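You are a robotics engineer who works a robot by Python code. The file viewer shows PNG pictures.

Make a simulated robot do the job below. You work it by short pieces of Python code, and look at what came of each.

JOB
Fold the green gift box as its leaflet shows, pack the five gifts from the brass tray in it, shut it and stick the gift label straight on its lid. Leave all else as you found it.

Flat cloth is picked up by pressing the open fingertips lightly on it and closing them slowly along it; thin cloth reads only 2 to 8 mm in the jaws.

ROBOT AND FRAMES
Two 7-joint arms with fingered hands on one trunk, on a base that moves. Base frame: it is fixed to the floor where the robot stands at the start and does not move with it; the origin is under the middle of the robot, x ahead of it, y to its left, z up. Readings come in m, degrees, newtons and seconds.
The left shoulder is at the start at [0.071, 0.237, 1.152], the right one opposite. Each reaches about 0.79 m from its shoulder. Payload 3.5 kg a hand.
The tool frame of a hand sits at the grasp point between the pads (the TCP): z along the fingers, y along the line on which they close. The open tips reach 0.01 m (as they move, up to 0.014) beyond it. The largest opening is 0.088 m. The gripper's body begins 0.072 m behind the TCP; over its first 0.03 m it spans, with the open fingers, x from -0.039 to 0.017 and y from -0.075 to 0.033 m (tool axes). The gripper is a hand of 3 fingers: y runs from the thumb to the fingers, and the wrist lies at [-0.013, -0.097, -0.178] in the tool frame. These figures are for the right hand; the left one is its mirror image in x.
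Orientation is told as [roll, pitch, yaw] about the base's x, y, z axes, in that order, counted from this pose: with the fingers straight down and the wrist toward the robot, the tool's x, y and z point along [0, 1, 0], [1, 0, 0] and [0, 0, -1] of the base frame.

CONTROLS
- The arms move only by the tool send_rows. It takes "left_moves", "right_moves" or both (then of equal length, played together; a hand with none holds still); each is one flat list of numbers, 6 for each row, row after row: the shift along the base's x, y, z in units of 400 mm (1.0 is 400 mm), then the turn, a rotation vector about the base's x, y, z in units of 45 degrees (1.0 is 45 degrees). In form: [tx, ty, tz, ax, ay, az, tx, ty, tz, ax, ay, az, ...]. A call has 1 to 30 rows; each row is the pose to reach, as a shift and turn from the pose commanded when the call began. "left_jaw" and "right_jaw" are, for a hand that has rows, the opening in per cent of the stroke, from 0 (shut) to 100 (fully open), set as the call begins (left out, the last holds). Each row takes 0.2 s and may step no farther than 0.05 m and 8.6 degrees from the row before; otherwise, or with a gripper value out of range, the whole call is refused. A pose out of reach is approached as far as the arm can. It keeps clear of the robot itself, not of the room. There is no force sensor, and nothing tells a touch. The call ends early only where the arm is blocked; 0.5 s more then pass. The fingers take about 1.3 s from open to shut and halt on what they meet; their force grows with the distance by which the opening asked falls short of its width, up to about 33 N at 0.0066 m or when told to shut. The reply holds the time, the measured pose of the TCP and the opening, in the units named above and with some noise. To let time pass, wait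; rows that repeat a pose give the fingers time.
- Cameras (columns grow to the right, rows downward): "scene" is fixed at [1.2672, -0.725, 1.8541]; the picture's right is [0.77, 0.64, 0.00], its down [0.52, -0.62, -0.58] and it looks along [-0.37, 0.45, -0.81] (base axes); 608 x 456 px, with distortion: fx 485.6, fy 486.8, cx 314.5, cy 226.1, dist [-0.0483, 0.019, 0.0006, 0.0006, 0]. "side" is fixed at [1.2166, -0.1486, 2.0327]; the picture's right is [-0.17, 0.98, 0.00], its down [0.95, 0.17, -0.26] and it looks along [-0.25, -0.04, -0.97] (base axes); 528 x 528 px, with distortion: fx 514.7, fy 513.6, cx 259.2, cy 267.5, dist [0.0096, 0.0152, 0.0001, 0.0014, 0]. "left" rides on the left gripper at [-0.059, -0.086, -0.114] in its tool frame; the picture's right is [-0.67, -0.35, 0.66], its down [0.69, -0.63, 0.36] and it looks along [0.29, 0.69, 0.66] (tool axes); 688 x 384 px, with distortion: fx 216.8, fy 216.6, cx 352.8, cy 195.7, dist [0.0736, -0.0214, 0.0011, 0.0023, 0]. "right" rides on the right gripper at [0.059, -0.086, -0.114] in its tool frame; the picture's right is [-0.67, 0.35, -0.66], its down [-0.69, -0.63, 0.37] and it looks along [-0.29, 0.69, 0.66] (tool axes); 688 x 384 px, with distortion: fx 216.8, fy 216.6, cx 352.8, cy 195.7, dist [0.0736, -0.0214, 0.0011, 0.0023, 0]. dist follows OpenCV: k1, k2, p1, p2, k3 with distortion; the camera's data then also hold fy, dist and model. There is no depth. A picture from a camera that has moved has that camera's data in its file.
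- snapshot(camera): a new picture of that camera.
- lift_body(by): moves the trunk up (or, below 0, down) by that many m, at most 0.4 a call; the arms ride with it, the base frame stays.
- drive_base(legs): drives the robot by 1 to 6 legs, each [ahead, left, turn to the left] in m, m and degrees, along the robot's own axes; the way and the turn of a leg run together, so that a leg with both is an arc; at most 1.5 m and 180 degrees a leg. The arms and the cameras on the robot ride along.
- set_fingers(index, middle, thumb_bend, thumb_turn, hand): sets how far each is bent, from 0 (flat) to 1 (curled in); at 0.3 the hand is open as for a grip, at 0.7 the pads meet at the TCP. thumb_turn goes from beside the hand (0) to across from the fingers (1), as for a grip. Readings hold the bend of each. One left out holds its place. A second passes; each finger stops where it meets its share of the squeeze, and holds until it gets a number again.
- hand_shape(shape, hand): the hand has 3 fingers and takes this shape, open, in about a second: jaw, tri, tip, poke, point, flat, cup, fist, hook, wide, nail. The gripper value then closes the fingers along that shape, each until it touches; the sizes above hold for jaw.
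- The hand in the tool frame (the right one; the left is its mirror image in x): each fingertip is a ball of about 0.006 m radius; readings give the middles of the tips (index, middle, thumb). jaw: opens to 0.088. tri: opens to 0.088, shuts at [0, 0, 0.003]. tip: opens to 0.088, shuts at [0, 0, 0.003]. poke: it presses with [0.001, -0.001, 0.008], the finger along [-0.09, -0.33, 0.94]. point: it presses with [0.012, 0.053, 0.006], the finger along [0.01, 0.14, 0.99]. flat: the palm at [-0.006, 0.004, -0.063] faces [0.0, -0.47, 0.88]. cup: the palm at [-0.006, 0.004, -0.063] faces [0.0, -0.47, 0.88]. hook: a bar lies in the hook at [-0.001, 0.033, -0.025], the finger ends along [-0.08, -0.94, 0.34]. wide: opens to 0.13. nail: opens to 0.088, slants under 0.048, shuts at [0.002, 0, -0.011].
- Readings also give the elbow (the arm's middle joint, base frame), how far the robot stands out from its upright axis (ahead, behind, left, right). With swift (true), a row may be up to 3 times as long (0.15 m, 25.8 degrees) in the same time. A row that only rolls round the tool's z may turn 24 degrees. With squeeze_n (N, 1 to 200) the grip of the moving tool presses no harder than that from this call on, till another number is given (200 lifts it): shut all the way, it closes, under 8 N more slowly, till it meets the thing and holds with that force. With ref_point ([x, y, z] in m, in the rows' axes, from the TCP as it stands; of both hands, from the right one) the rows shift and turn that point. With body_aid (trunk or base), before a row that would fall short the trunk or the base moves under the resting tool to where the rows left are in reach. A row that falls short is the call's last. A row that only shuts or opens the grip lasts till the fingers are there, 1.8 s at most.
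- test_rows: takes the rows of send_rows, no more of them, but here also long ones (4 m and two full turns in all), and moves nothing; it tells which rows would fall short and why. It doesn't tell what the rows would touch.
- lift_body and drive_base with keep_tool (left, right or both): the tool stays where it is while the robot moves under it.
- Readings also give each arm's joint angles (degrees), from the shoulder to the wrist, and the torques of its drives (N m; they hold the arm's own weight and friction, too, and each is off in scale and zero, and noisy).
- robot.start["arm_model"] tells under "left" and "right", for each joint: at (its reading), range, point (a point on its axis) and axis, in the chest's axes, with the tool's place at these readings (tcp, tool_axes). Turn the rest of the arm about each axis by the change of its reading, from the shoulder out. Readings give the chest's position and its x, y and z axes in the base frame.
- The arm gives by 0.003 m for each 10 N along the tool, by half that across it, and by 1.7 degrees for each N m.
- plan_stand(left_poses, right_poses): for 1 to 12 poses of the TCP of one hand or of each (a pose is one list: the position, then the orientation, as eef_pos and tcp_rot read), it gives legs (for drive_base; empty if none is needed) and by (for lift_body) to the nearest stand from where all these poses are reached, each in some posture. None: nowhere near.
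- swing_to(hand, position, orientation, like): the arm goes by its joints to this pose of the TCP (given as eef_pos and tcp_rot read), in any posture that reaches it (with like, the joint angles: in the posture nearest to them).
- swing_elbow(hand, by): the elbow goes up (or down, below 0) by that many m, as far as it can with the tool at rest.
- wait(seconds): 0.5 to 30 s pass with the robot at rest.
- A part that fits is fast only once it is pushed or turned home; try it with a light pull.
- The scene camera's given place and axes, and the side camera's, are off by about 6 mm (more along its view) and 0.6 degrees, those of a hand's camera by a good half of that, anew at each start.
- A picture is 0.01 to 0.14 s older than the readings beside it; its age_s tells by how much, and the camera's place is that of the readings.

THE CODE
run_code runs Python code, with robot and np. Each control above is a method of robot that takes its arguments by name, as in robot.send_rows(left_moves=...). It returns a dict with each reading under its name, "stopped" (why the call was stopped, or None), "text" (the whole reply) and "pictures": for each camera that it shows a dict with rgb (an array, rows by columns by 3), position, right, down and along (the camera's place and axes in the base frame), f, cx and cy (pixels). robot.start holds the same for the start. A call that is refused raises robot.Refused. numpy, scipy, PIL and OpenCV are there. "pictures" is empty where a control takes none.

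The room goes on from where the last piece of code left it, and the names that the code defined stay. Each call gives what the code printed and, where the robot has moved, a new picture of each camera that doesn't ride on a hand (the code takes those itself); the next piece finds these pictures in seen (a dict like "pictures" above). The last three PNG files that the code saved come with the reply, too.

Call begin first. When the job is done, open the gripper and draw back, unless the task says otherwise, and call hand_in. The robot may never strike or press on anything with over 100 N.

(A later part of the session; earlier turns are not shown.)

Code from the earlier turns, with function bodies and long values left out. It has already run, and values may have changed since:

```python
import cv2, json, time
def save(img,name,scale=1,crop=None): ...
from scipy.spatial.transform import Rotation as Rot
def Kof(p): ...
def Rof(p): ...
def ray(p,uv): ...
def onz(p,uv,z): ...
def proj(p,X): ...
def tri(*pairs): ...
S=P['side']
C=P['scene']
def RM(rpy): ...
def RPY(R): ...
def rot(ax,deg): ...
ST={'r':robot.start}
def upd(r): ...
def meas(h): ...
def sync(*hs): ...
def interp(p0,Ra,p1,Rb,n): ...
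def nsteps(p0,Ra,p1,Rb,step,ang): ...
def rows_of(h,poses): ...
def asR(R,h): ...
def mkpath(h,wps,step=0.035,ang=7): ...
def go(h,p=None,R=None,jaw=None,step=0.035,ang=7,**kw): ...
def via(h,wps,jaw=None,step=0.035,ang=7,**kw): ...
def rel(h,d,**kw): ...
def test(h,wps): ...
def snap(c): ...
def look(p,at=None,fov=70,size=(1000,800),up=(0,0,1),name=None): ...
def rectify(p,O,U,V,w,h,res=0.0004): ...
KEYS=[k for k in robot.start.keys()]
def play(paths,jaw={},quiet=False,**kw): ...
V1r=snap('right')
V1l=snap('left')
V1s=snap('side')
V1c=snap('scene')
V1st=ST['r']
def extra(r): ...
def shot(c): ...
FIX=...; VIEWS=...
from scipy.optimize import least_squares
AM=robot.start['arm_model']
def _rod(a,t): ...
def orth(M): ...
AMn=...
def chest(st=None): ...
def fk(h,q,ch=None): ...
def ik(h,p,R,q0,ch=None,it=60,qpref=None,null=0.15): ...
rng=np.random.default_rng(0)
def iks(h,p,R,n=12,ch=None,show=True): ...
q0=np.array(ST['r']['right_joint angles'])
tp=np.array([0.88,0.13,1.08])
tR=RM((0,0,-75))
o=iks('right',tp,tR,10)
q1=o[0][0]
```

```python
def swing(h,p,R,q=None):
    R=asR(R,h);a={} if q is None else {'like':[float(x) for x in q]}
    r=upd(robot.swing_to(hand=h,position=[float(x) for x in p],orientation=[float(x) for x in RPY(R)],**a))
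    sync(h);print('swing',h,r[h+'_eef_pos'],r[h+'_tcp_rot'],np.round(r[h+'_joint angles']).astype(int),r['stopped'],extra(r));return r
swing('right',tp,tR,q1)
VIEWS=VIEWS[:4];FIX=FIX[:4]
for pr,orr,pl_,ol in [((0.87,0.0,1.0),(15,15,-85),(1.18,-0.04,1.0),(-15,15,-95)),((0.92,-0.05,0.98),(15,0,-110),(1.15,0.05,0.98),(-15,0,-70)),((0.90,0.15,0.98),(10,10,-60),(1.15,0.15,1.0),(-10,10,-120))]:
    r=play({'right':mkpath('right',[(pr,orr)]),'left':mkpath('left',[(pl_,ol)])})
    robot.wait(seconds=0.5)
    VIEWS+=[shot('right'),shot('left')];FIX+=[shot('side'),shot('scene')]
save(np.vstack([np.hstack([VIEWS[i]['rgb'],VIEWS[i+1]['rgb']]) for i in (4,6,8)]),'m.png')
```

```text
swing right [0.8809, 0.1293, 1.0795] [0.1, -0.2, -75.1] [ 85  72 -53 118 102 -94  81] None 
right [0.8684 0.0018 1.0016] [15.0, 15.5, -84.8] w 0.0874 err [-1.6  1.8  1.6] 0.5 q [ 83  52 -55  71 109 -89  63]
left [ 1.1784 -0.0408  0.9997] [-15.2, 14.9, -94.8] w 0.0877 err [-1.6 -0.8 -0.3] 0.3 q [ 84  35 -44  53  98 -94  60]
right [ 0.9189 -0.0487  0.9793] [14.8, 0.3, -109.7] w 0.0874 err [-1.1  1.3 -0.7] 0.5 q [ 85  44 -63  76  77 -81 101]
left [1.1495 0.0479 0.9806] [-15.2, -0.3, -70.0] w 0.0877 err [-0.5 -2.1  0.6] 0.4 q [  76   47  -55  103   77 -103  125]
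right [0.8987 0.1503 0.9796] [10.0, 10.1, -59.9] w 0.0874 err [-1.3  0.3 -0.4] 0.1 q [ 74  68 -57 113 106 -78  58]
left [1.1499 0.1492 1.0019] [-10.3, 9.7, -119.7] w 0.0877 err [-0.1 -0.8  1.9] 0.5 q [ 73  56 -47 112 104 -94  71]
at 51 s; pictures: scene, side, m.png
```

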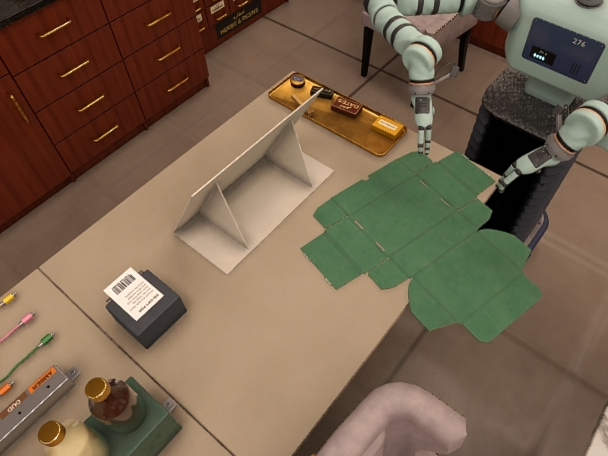

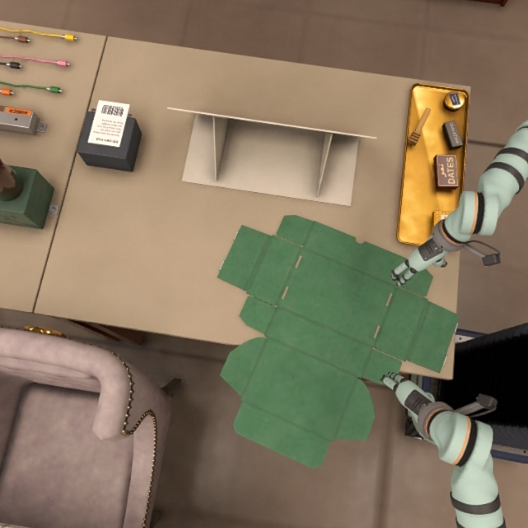

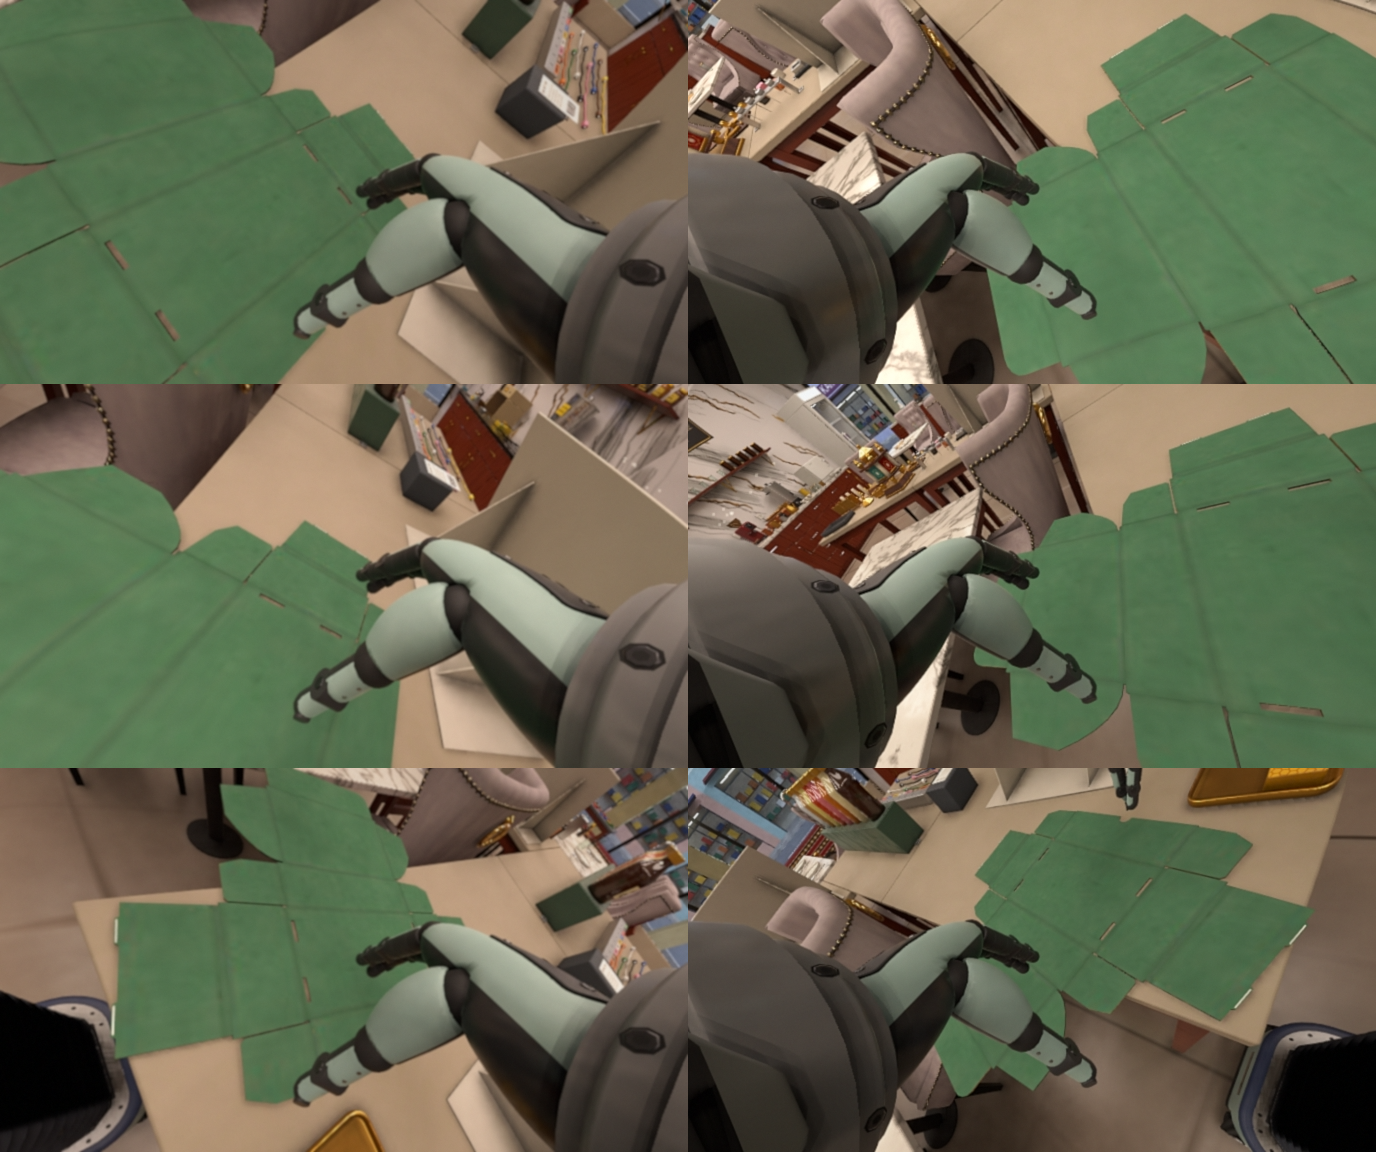

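```python
def top(p,z,x0=0.72,x1=1.34,y0=-0.36,y1=0.30,res=0.0005):
    # columns: +y ; rows: +x
    return rectify(p,(x0,y0,z),(0,1,0),(1,0,0),y1-y0,x1-x0,res)
def green(im):
    im=im.astype(np.float32);return (im[...,1]-im[...,0])/(im.sum(-1)/3+20)
ims=[top(p,0.855,res=0.0015) for p in VIEWS+FIX[:2]]
save(np.vstack([np.hstack(ims[i:i+4]) for i in (0,4,8)]),'m.png')
save(top(S,0.855),'t.png')
```

```text
at 51 s; pictures: m.png, t.png
```

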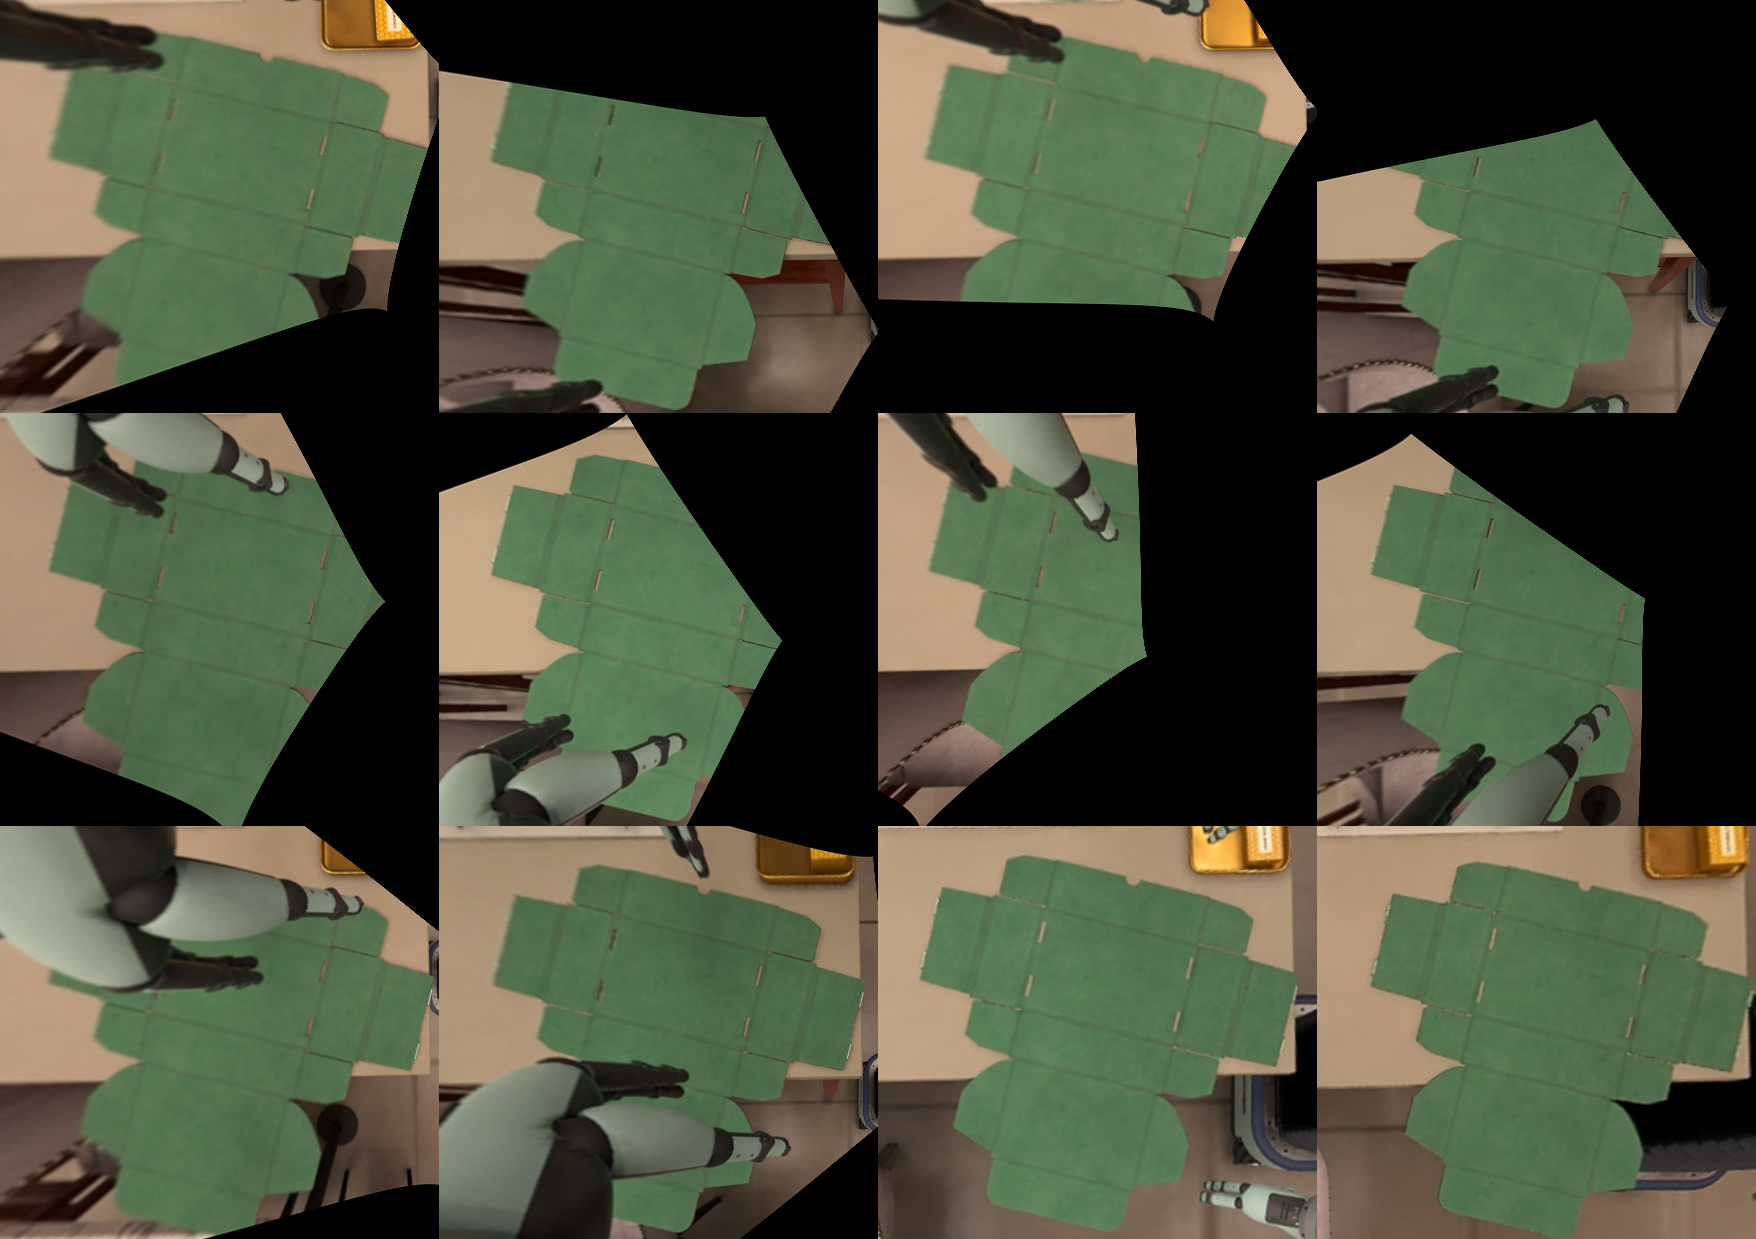

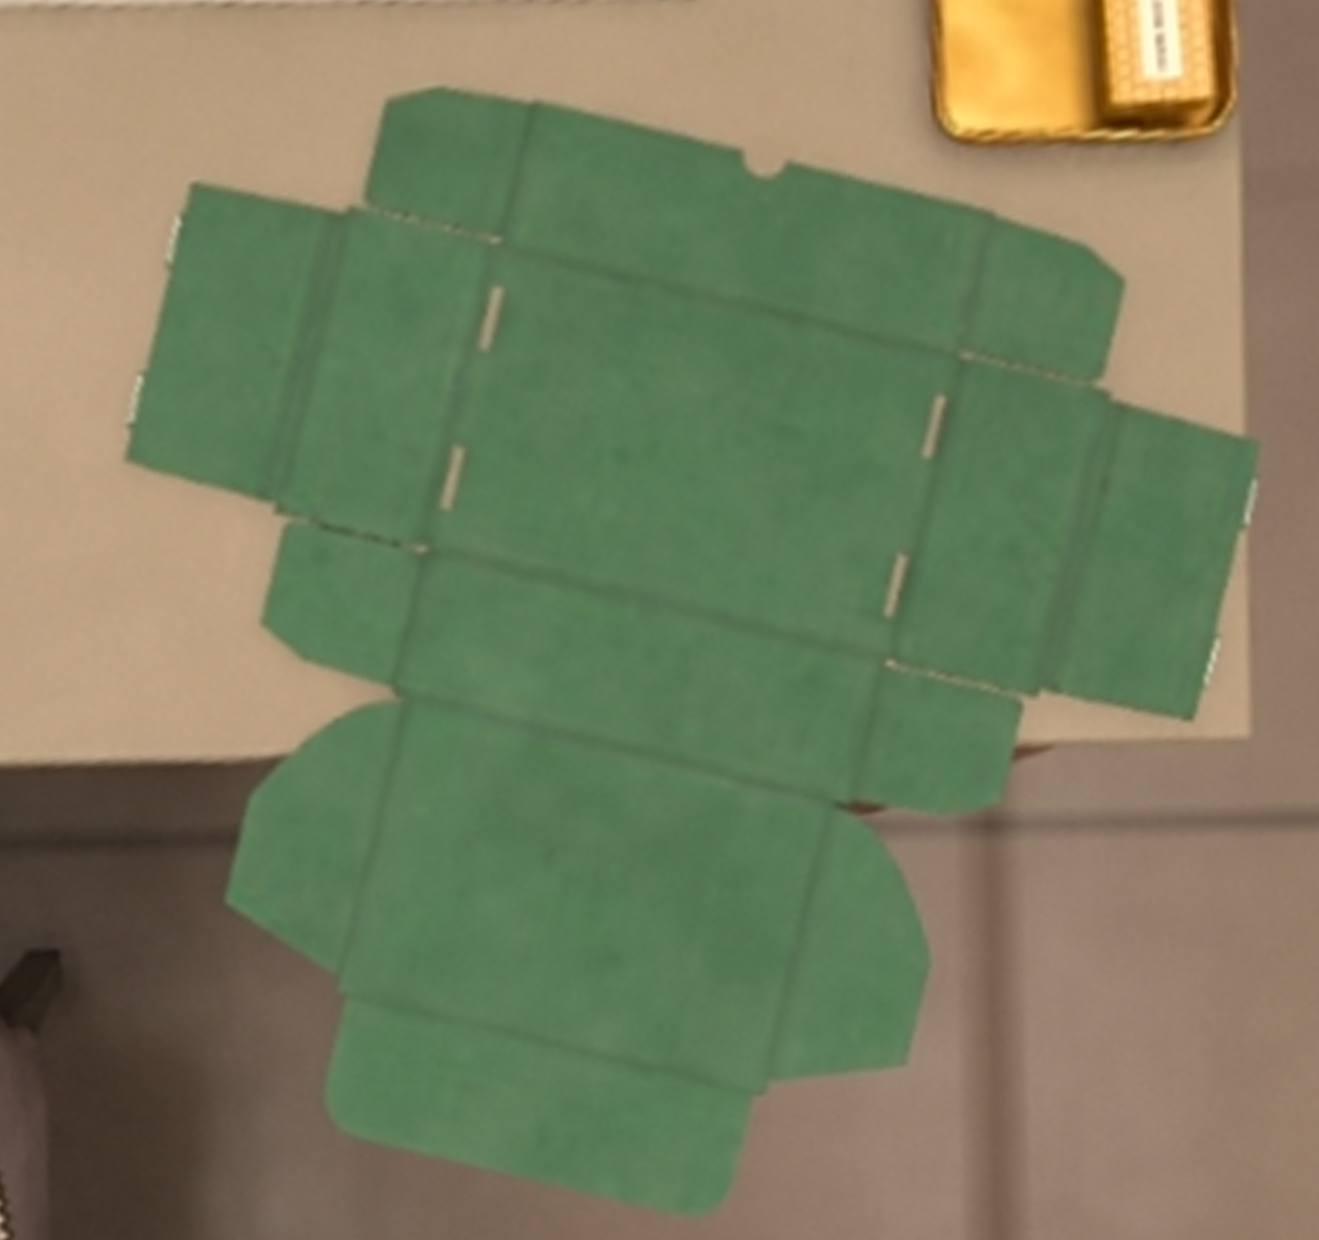

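```python
KP=[(490,317),(452,478),(935,426),(895,585),(191,183),(126,459),(388,100),(365,204),(765,170),(1125,281),(1105,380),(1259,441),(1191,719),(1025,698),(998,803),(845,803),(906,1064),(765,1088),(227,902),(398,698),(262,622),(282,520),(705,1205),(340,1130)]
KX=np.array([[0.72+v*0.0005,-0.36+u*0.0005,0.855] for u,v in KP])
def patch(p,X,half,res=0.0005):
    return rectify(p,(X[0]-half,X[1]-half,X[2]),(0,1,0),(1,0,0),2*half+res/2,2*half+res/2,res)
def gn(im):
    g=green(im);return np.clip((g+0.05)/0.3,0,1).astype(np.float32)
ALL=VIEWS+[dict(S,cam='side'),dict(C,cam='scene')]
OBS=[]
for k,X in enumerate(KX):
    T=gn(patch(S,X,0.018))
    for i,p in enumerate(ALL):
        uv=proj(p,X)
        if not(8<uv[0]<p['rgb'].shape[1]-8 and 8<uv[1]<p['rgb'].shape[0]-8): continue
        I=gn(patch(p,X,0.043))
        m=cv2.matchTemplate(I,T,cv2.TM_CCOEFF_NORMED);_,mx,_,l=cv2.minMaxLoc(m)
        if mx>(0.93 if k>3 else 0.8) and 0<l[0]<m.shape[1]-1 and 0<l[1]<m.shape[0]-1:
            Y=X+np.array([l[1]-50,l[0]-50,0])*0.0005
            OBS.append((i,k,proj(p,Y)))
print(len(OBS),np.bincount([o[0] for o in OBS]),np.bincount([o[1] for o in OBS]))
CAL={c:np.zeros(6) for c in ['left','right','side','scene']}
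def cal(p,d=None):
    d=CAL[p['cam']] if d is None else d
    R=Rof(p);q=dict(p);q['position']=np.array(p['position'])+R.T@d[:3]
    R2=Rot.from_rotvec(d[3:]).as_matrix()@R
    q['right'],q['down'],q['along']=R2;return q
# fingertip marks in the fixed cameras
tiles=[]
for p in FIX[0:2]+FIX[4:]:
    row=[]
    for h in('right','left'):
        st=p['st'];tips=np.array(st[h+'_eef_pos'])+np.array(st[h+'_fingertips'])@RM(st[h+'_tcp_rot']).T
        uv=proj(p,tips);c=np.round(uv[:2].mean(0)).astype(int)
        im=cv2.copyMakeBorder(p['rgb'],40,40,40,40,0)[c[1]+20:c[1]+60,c[0]+20:c[0]+60]
        im=cv2.resize(im,None,fx=8,fy=8,interpolation=cv2.INTER_CUBIC)
        for w in uv: cv2.circle(im,tuple(np.round((w-c+20.5)*8).astype(int)),3,(255,0,0),-1)
        row.append(im)
    tiles.append(np.hstack(row))
save(np.vstack([np.hstack(tiles[i:i+2]) for i in range(0,8,2)]),'m.png')
cams=['left','right','side','scene']
def res(x):
    D={c:x[6*i:6*i+6] for i,c in enumerate(cams)};Xs=x[24:].reshape(-1,3)
    Q=[cal(p,D[p['cam']]) for p in ALL];r=[]
    for i,q in enumerate(Q):
        ob=[o for o in OBS if o[0]==i]
        r+=list((proj(q,Xs[[o[1] for o in ob]])-np.array([o[2] for o in ob])).ravel()/(1.0 if i<len(VIEWS) else 0.4))
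    for c in cams:
        s=0.55 if c in('left','right') else 1
        r+=list(D[c]/(s*np.array([.005,.005,.008,.008,.008,.008])))
    r+=list((Xs[:,2]-0.855)/0.02)
    r+=list((Xs[:14,2]-Xs[:14,2].mean())/0.0007)
    return np.array(r)
sol=least_squares(res,np.r_[np.zeros(24),KX.ravel()],loss='soft_l1',x_scale=0.01)
print(np.median(np.abs(sol.fun)),np.percentile(np.abs(sol.fun),90))
for i,c in enumerate(cams): CAL[c]=sol.x[6*i:6*i+6];print(c,CAL[c][:3]*1000,np.degrees(CAL[c][3:]))
KB=sol.x[24:].reshape(-1,3);print(KB)
```

```text
190 [16 15 16 12 12 12  9 12 17 21 24 24] [ 9 11  8 11  7 11  3  7  5  6  6  5  4  8  8 11  7  7 10 11 12 12  7  4]
0.2689479806157635 1.0110217416238982
left [-1.2986  0.9657 -6.5234] [-0.0353 -0.2403 -0.044 ]
right [-0.3981 -1.594   6.5917] [ 0.1605 -0.0309  0.0569]
side [ 1.1413  1.7701 -3.7241] [ 0.2737 -0.4638 -0.0331]
scene [-2.1178 -0.6138 -5.414 ] [ 0.1656  0.2692 -0.3096]
[[ 0.8838 -0.1025  0.8522]
 [ 0.964  -0.1216  0.8525]
 [ 0.9385  0.1211  0.8525]
 [ 1.0183  0.1007  0.8527]
 [ 0.8169 -0.2526  0.8529]
 [ 0.9548 -0.2851  0.8524]
 [ 0.7749 -0.1533  0.8525]
 [ 0.8268 -0.1649  0.8523]
 [ 0.8097  0.0356  0.8525]
 [ 0.8652  0.2176  0.8522]
 [ 0.915   0.2074  0.8523]
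 [ 0.9461  0.2846  0.8526]
 [ 1.0998  0.2216  0.8534]
 [ 1.0752  0.1664  0.8526]
 [ 1.1276  0.1525  0.8541]
 [ 1.128   0.0758  0.8533]
 [ 1.2593  0.106   0.8537]
 [ 1.2712  0.0349  0.8536]
 [ 1.1768 -0.2352  0.8533]
 [ 1.0747 -0.1487  0.8524]
 [ 1.0364 -0.2171  0.8528]
 [ 0.9857 -0.2074  0.8532]
 [ 1.3298  0.0039  0.8548]
 [ 1.2916 -0.1787  0.8533]]
at 51 s; pictures: m.png
```

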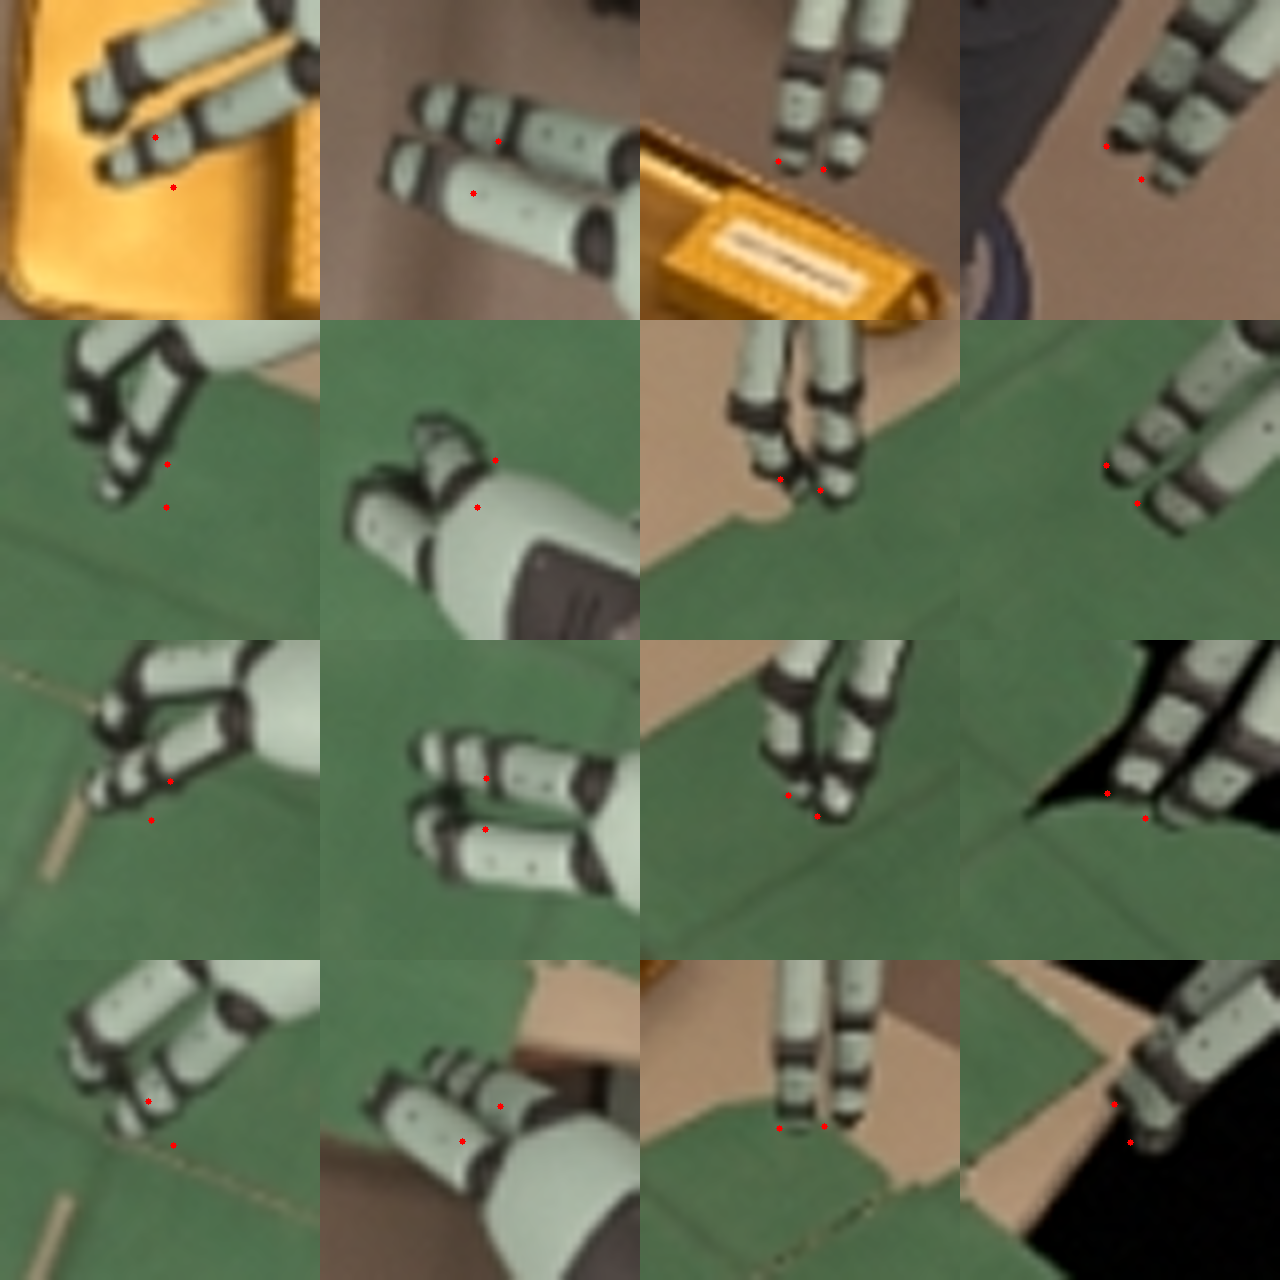

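```python
def tips(h,st=None):
    st=st or ST['r'];return np.array(st[h+'_eef_pos'])+np.array(st[h+'_fingertips'])@RM(st[h+'_tcp_rot']).T
tiles=[]
for p in FIX[0:2]+FIX[4:]:
    row=[]
    for h in('right','left'):
        uv=proj(cal(p),tips(h,p['st']));c=np.round(uv[:2].mean(0)).astype(int)
        im=cv2.copyMakeBorder(p['rgb'],40,40,40,40,0)[c[1]+20:c[1]+60,c[0]+20:c[0]+60]
        im=cv2.resize(im,None,fx=6,fy=6,interpolation=cv2.INTER_CUBIC)
        for w in uv: cv2.circle(im,tuple(np.round((w-c+20.5)*6).astype(int)),3,(255,0,0),-1)
        row.append(im)
    tiles.append(np.hstack(row))
save(np.vstack([np.hstack(tiles[i:i+2]) for i in range(0,8,2)]),'m.png')
o=[]
for p in VIEWS[:2]:
    im=cv2.resize(p['rgb'],None,fx=3,fy=3,interpolation=cv2.INTER_CUBIC)
    for w in proj(cal(p),tips(p['cam'],p['st'])): cv2.circle(im,tuple(np.round((w+.5)*3).astype(int)),4,(255,0,0),-1)
    for w in proj(p,tips(p['cam'],p['st'])): cv2.circle(im,tuple(np.round((w+.5)*3).astype(int)),4,(0,0,255),-1)
    o.append(im[450:1100,750:1350])
save(np.hstack(o),'m2.png')
# box frame: origin at base centre, v toward the back, u to the right as seen from the front
c0=KB[:4].mean(0);d=(KB[0]+KB[1]-KB[2]-KB[3]);d[2]=0;uB=d/np.linalg.norm(d);vB=np.cross([0,0,1],uB)
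print(c0,uB,vB,np.degrees(np.arctan2(uB[1],uB[0])))
print(np.round((KB-c0)@np.array([uB,vB]).T*1000,1))
acc=[];
for p in ALL:
    q=cal(p);im=rectify(q,c0-0.30*uB+0.40*vB,uB,-vB,0.60,0.57,0.0004).astype(np.float32)
    im[im.sum(-1)==0]=np.nan
    g=np.nanmedian(im[(green(np.nan_to_num(im))>0.25)],axis=0);acc.append(im/g*np.array([80,125,85]))
mos=np.clip(np.nan_to_num(np.nanmedian(acc,axis=0)),0,255).astype(np.uint8)
g=mos[...,1].astype(np.float32);hp=g-cv2.GaussianBlur(g,(0,0),12)
mos2=np.clip(mos+3*np.clip(hp,-15,15)[...,None],0,255).astype(np.uint8)
save(mos2,'mos.png')
```

```text
[ 0.9511 -0.0006  0.8525] [-0.2375 -0.9714  0.    ] [ 0.9714 -0.2375  0.    ] -103.73847667854409
[[ 115.   -41.2]
 [ 114.5   41.2]
 [-115.2  -41.2]
 [-114.3   41.2]
 [ 276.7  -70.6]
 [ 275.6   71.1]
 [ 190.2 -134.9]
 [ 189.2  -81.8]
 [  -1.5 -146. ]
 [-191.5 -135.3]
 [-193.4  -84.5]
 [-275.9  -72.7]
 [-251.1   91.7]
 [-191.6   80.9]
 [-190.6  135. ]
 [-116.2  153.7]
 [-176.7  274.1]
 [-110.4  302.5]
 [ 174.3  274.9]
 [ 114.6  155.2]
 [ 190.1  134.2]
 [ 192.7   82.7]
 [ -94.3  366.8]
 [  92.2  373. ]]
at 51 s; pictures: m.png, m2.png, mos.png
```

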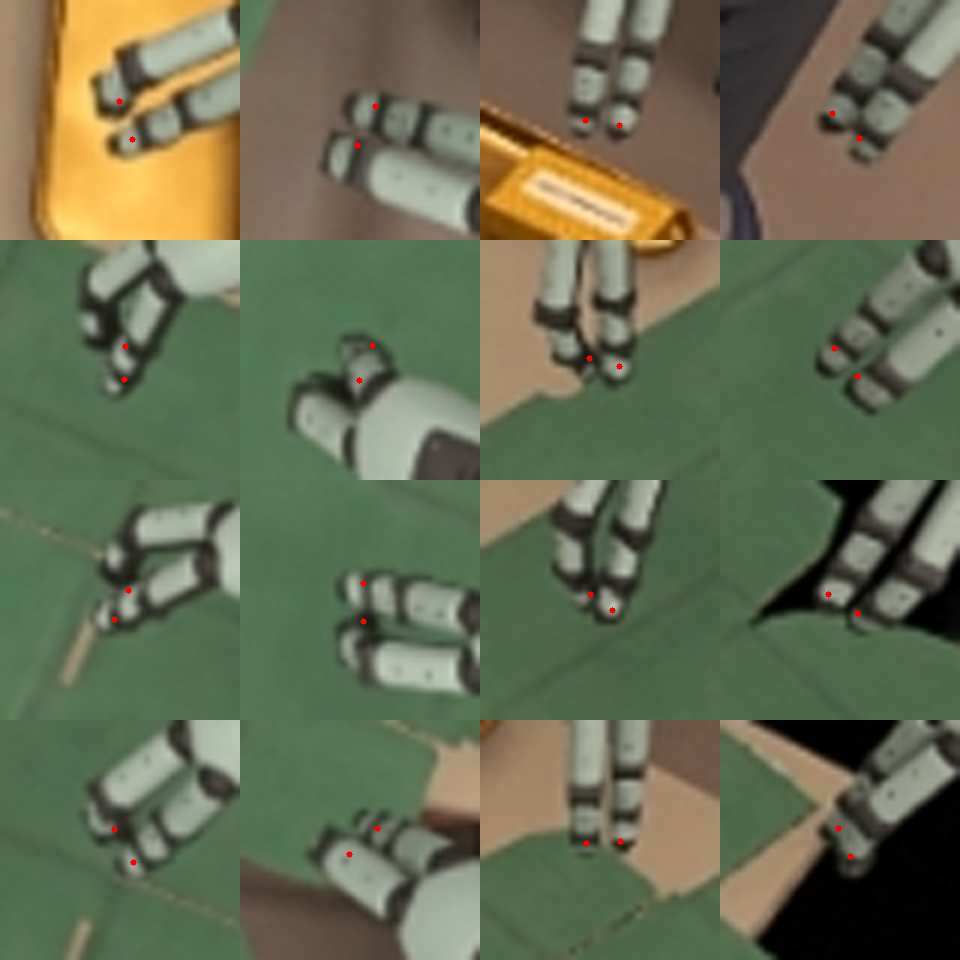

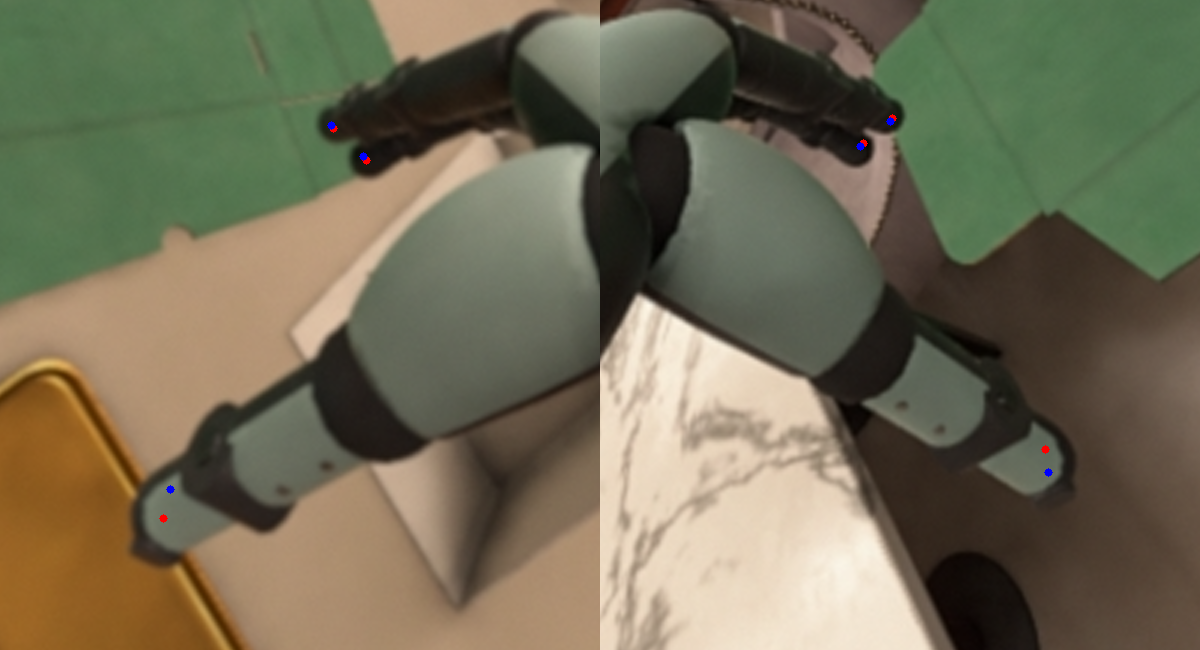

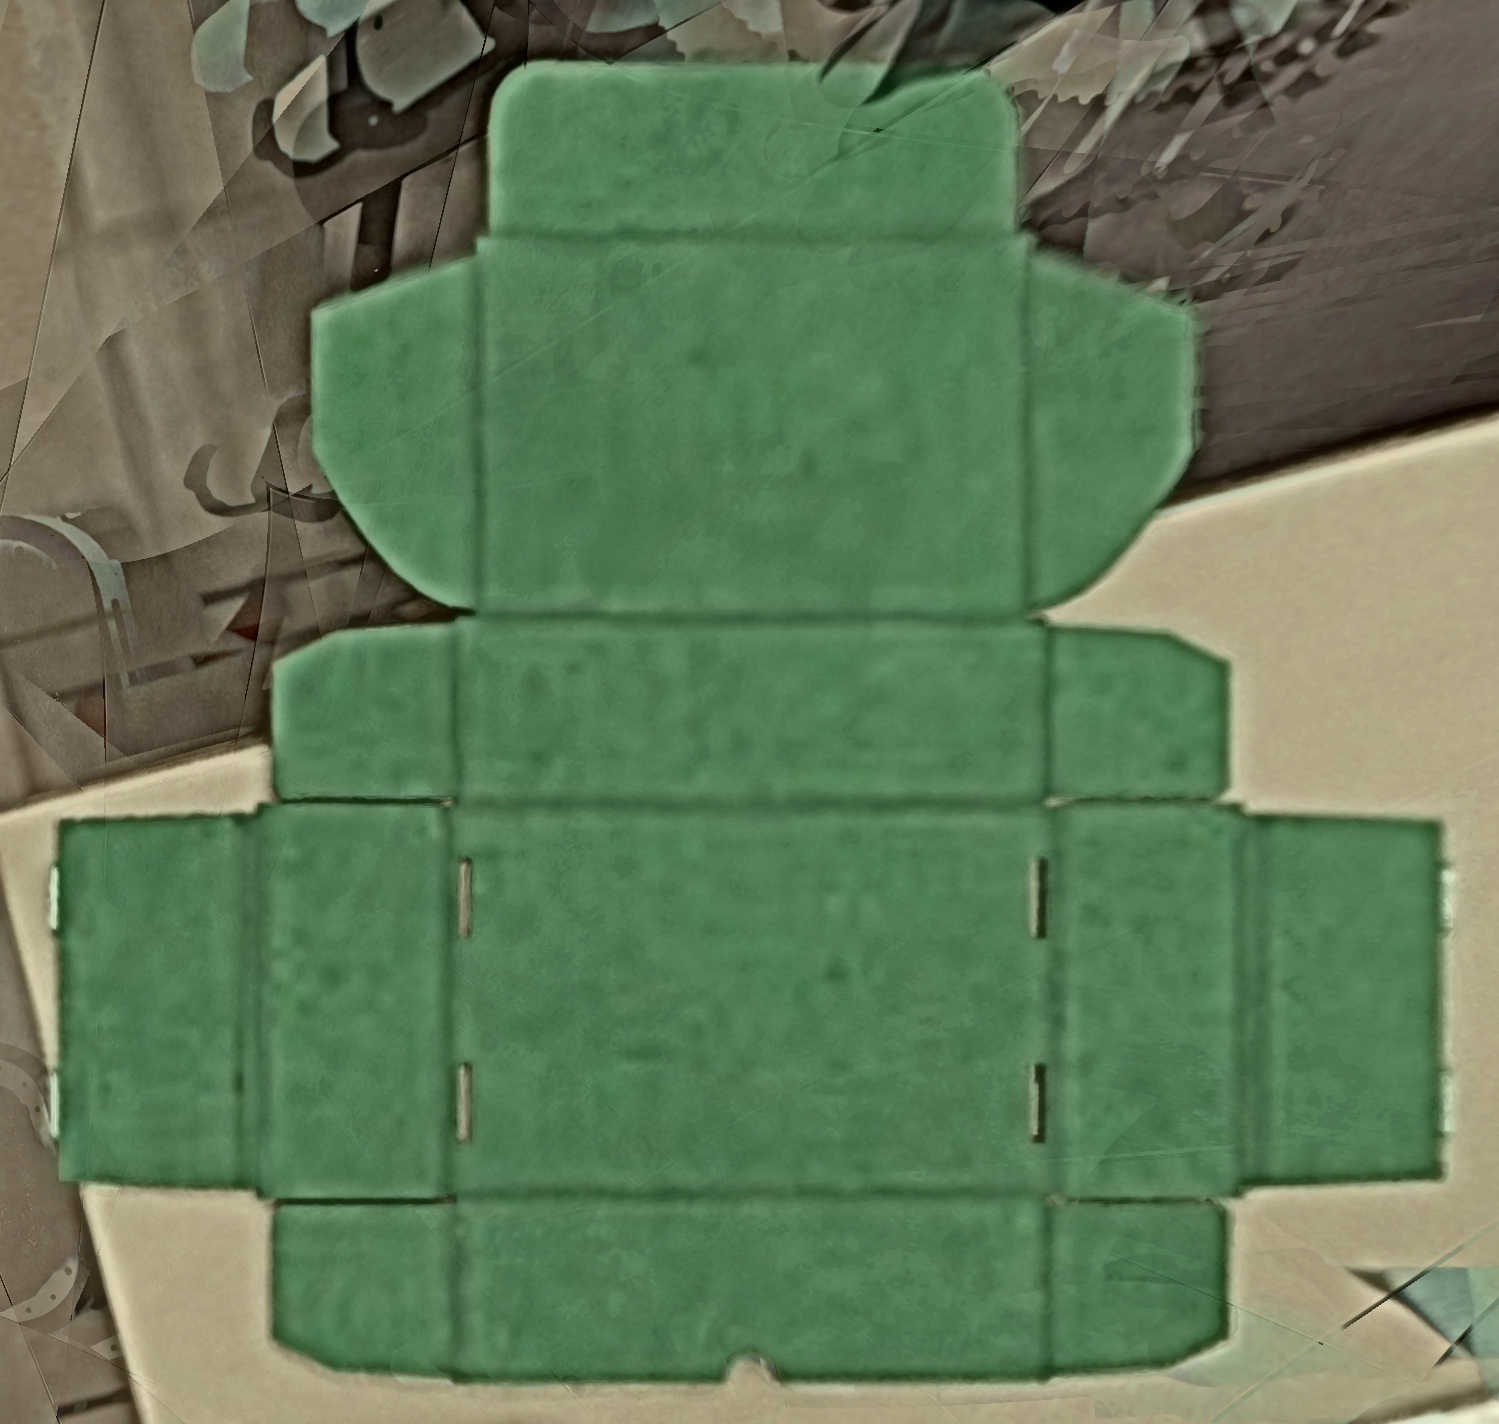

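```python
def shot(c):
    p=dict(snap(c));p['cam']=c;p['st']={k:v for k,v in ST['r'].items() if k not in('pictures','text')}
    q=cal(p);q['raw']=p;return q
r=play({'right':mkpath('right',[((0.88,0.17,1.05),(0,-10,-40))]),'left':mkpath('left',[((1.13,0.08,1.02),(0,0,-90))])})
def profile(h,other):
    p=shot(other);o,R=meas(h);y,z=R[:,1],R[:,2]
    im=rectify(p,o-0.17*y-0.20*z,y,z,0.28,0.24,0.0005).copy()
    for a in np.arange(-0.16,0.11,0.02):
        cv2.line(im,(int((a+0.17)/0.0005),0),(int((a+0.17)/0.0005),480),(255,255,0) if abs(a)<1e-6 else (90,90,255),1)
    for a in np.arange(-0.2,0.04,0.02):
        cv2.line(im,(0,int((a+0.2)/0.0005+.5)),(560,int((a+0.2)/0.0005+.5)),(255,255,0) if abs(a)<1e-6 else (90,90,255),1)
    return im
o=[profile('left','right')]
go('left',jaw=0);o.append(profile('left','right'));print(ST['r']['left_fingertips'])
for s in ['point','nail']:
    upd(robot.hand_shape(shape=s,hand='left'))
    if s=='nail': go('left',jaw=35)
    o.append(profile('left','right'));print(s,ST['r']['left_fingertips'],ST['r']['left_bend'])
save(np.vstack([np.hstack(o[:2]),np.hstack(o[2:])]),'m.png')
save(shot('right')['rgb'],'r.png',2)
```

```text
right [0.8801 0.1706 1.0522] [0.0, -9.8, -39.8] w 0.0874 err [0.1 0.6 2.2] 0.3 q [ 64  82 -41 124 107 -61  26]
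left [1.1302 0.0775 1.0205] [0.0, -0.3, -89.9] w 0.0877 err [ 0.2 -2.5  0.5] 0.3 q [  86   46  -59  104   89 -108  107]
left [1.1302 0.0776 1.0204] [0.0, -0.3, -89.9] w 0.0001 err [ 0.2 -2.4  0.4] 0.3 q [  86   46  -59  104   89 -108  107]
[[-0.0049, 0.0029, 0.0024], [0.0094, 0.0007, 0.0033], [0.0008, -0.0033, 0.0023]]
point [[-0.0123, 0.0535, -0.0011], [0.0081, -0.0064, -0.046], [-0.0154, 0.029, -0.0223]] [0.27, 0.98, 1.0, 0.62]
left [1.1302 0.0776 1.0204] [0.0, -0.3, -89.9] w 0.0313 err [ 0.2 -2.4  0.4] 0.3 q [  86   46  -59  104   89 -108  107]
nail [[-0.0011, 0.0209, -0.0104], [0.0081, -0.0034, -0.0399], [-0.0002, -0.0215, -0.0117]] [0.66, 0.93, 0.47, 1.0]
at 62 s; pictures: scene, side, m.png, r.png
```

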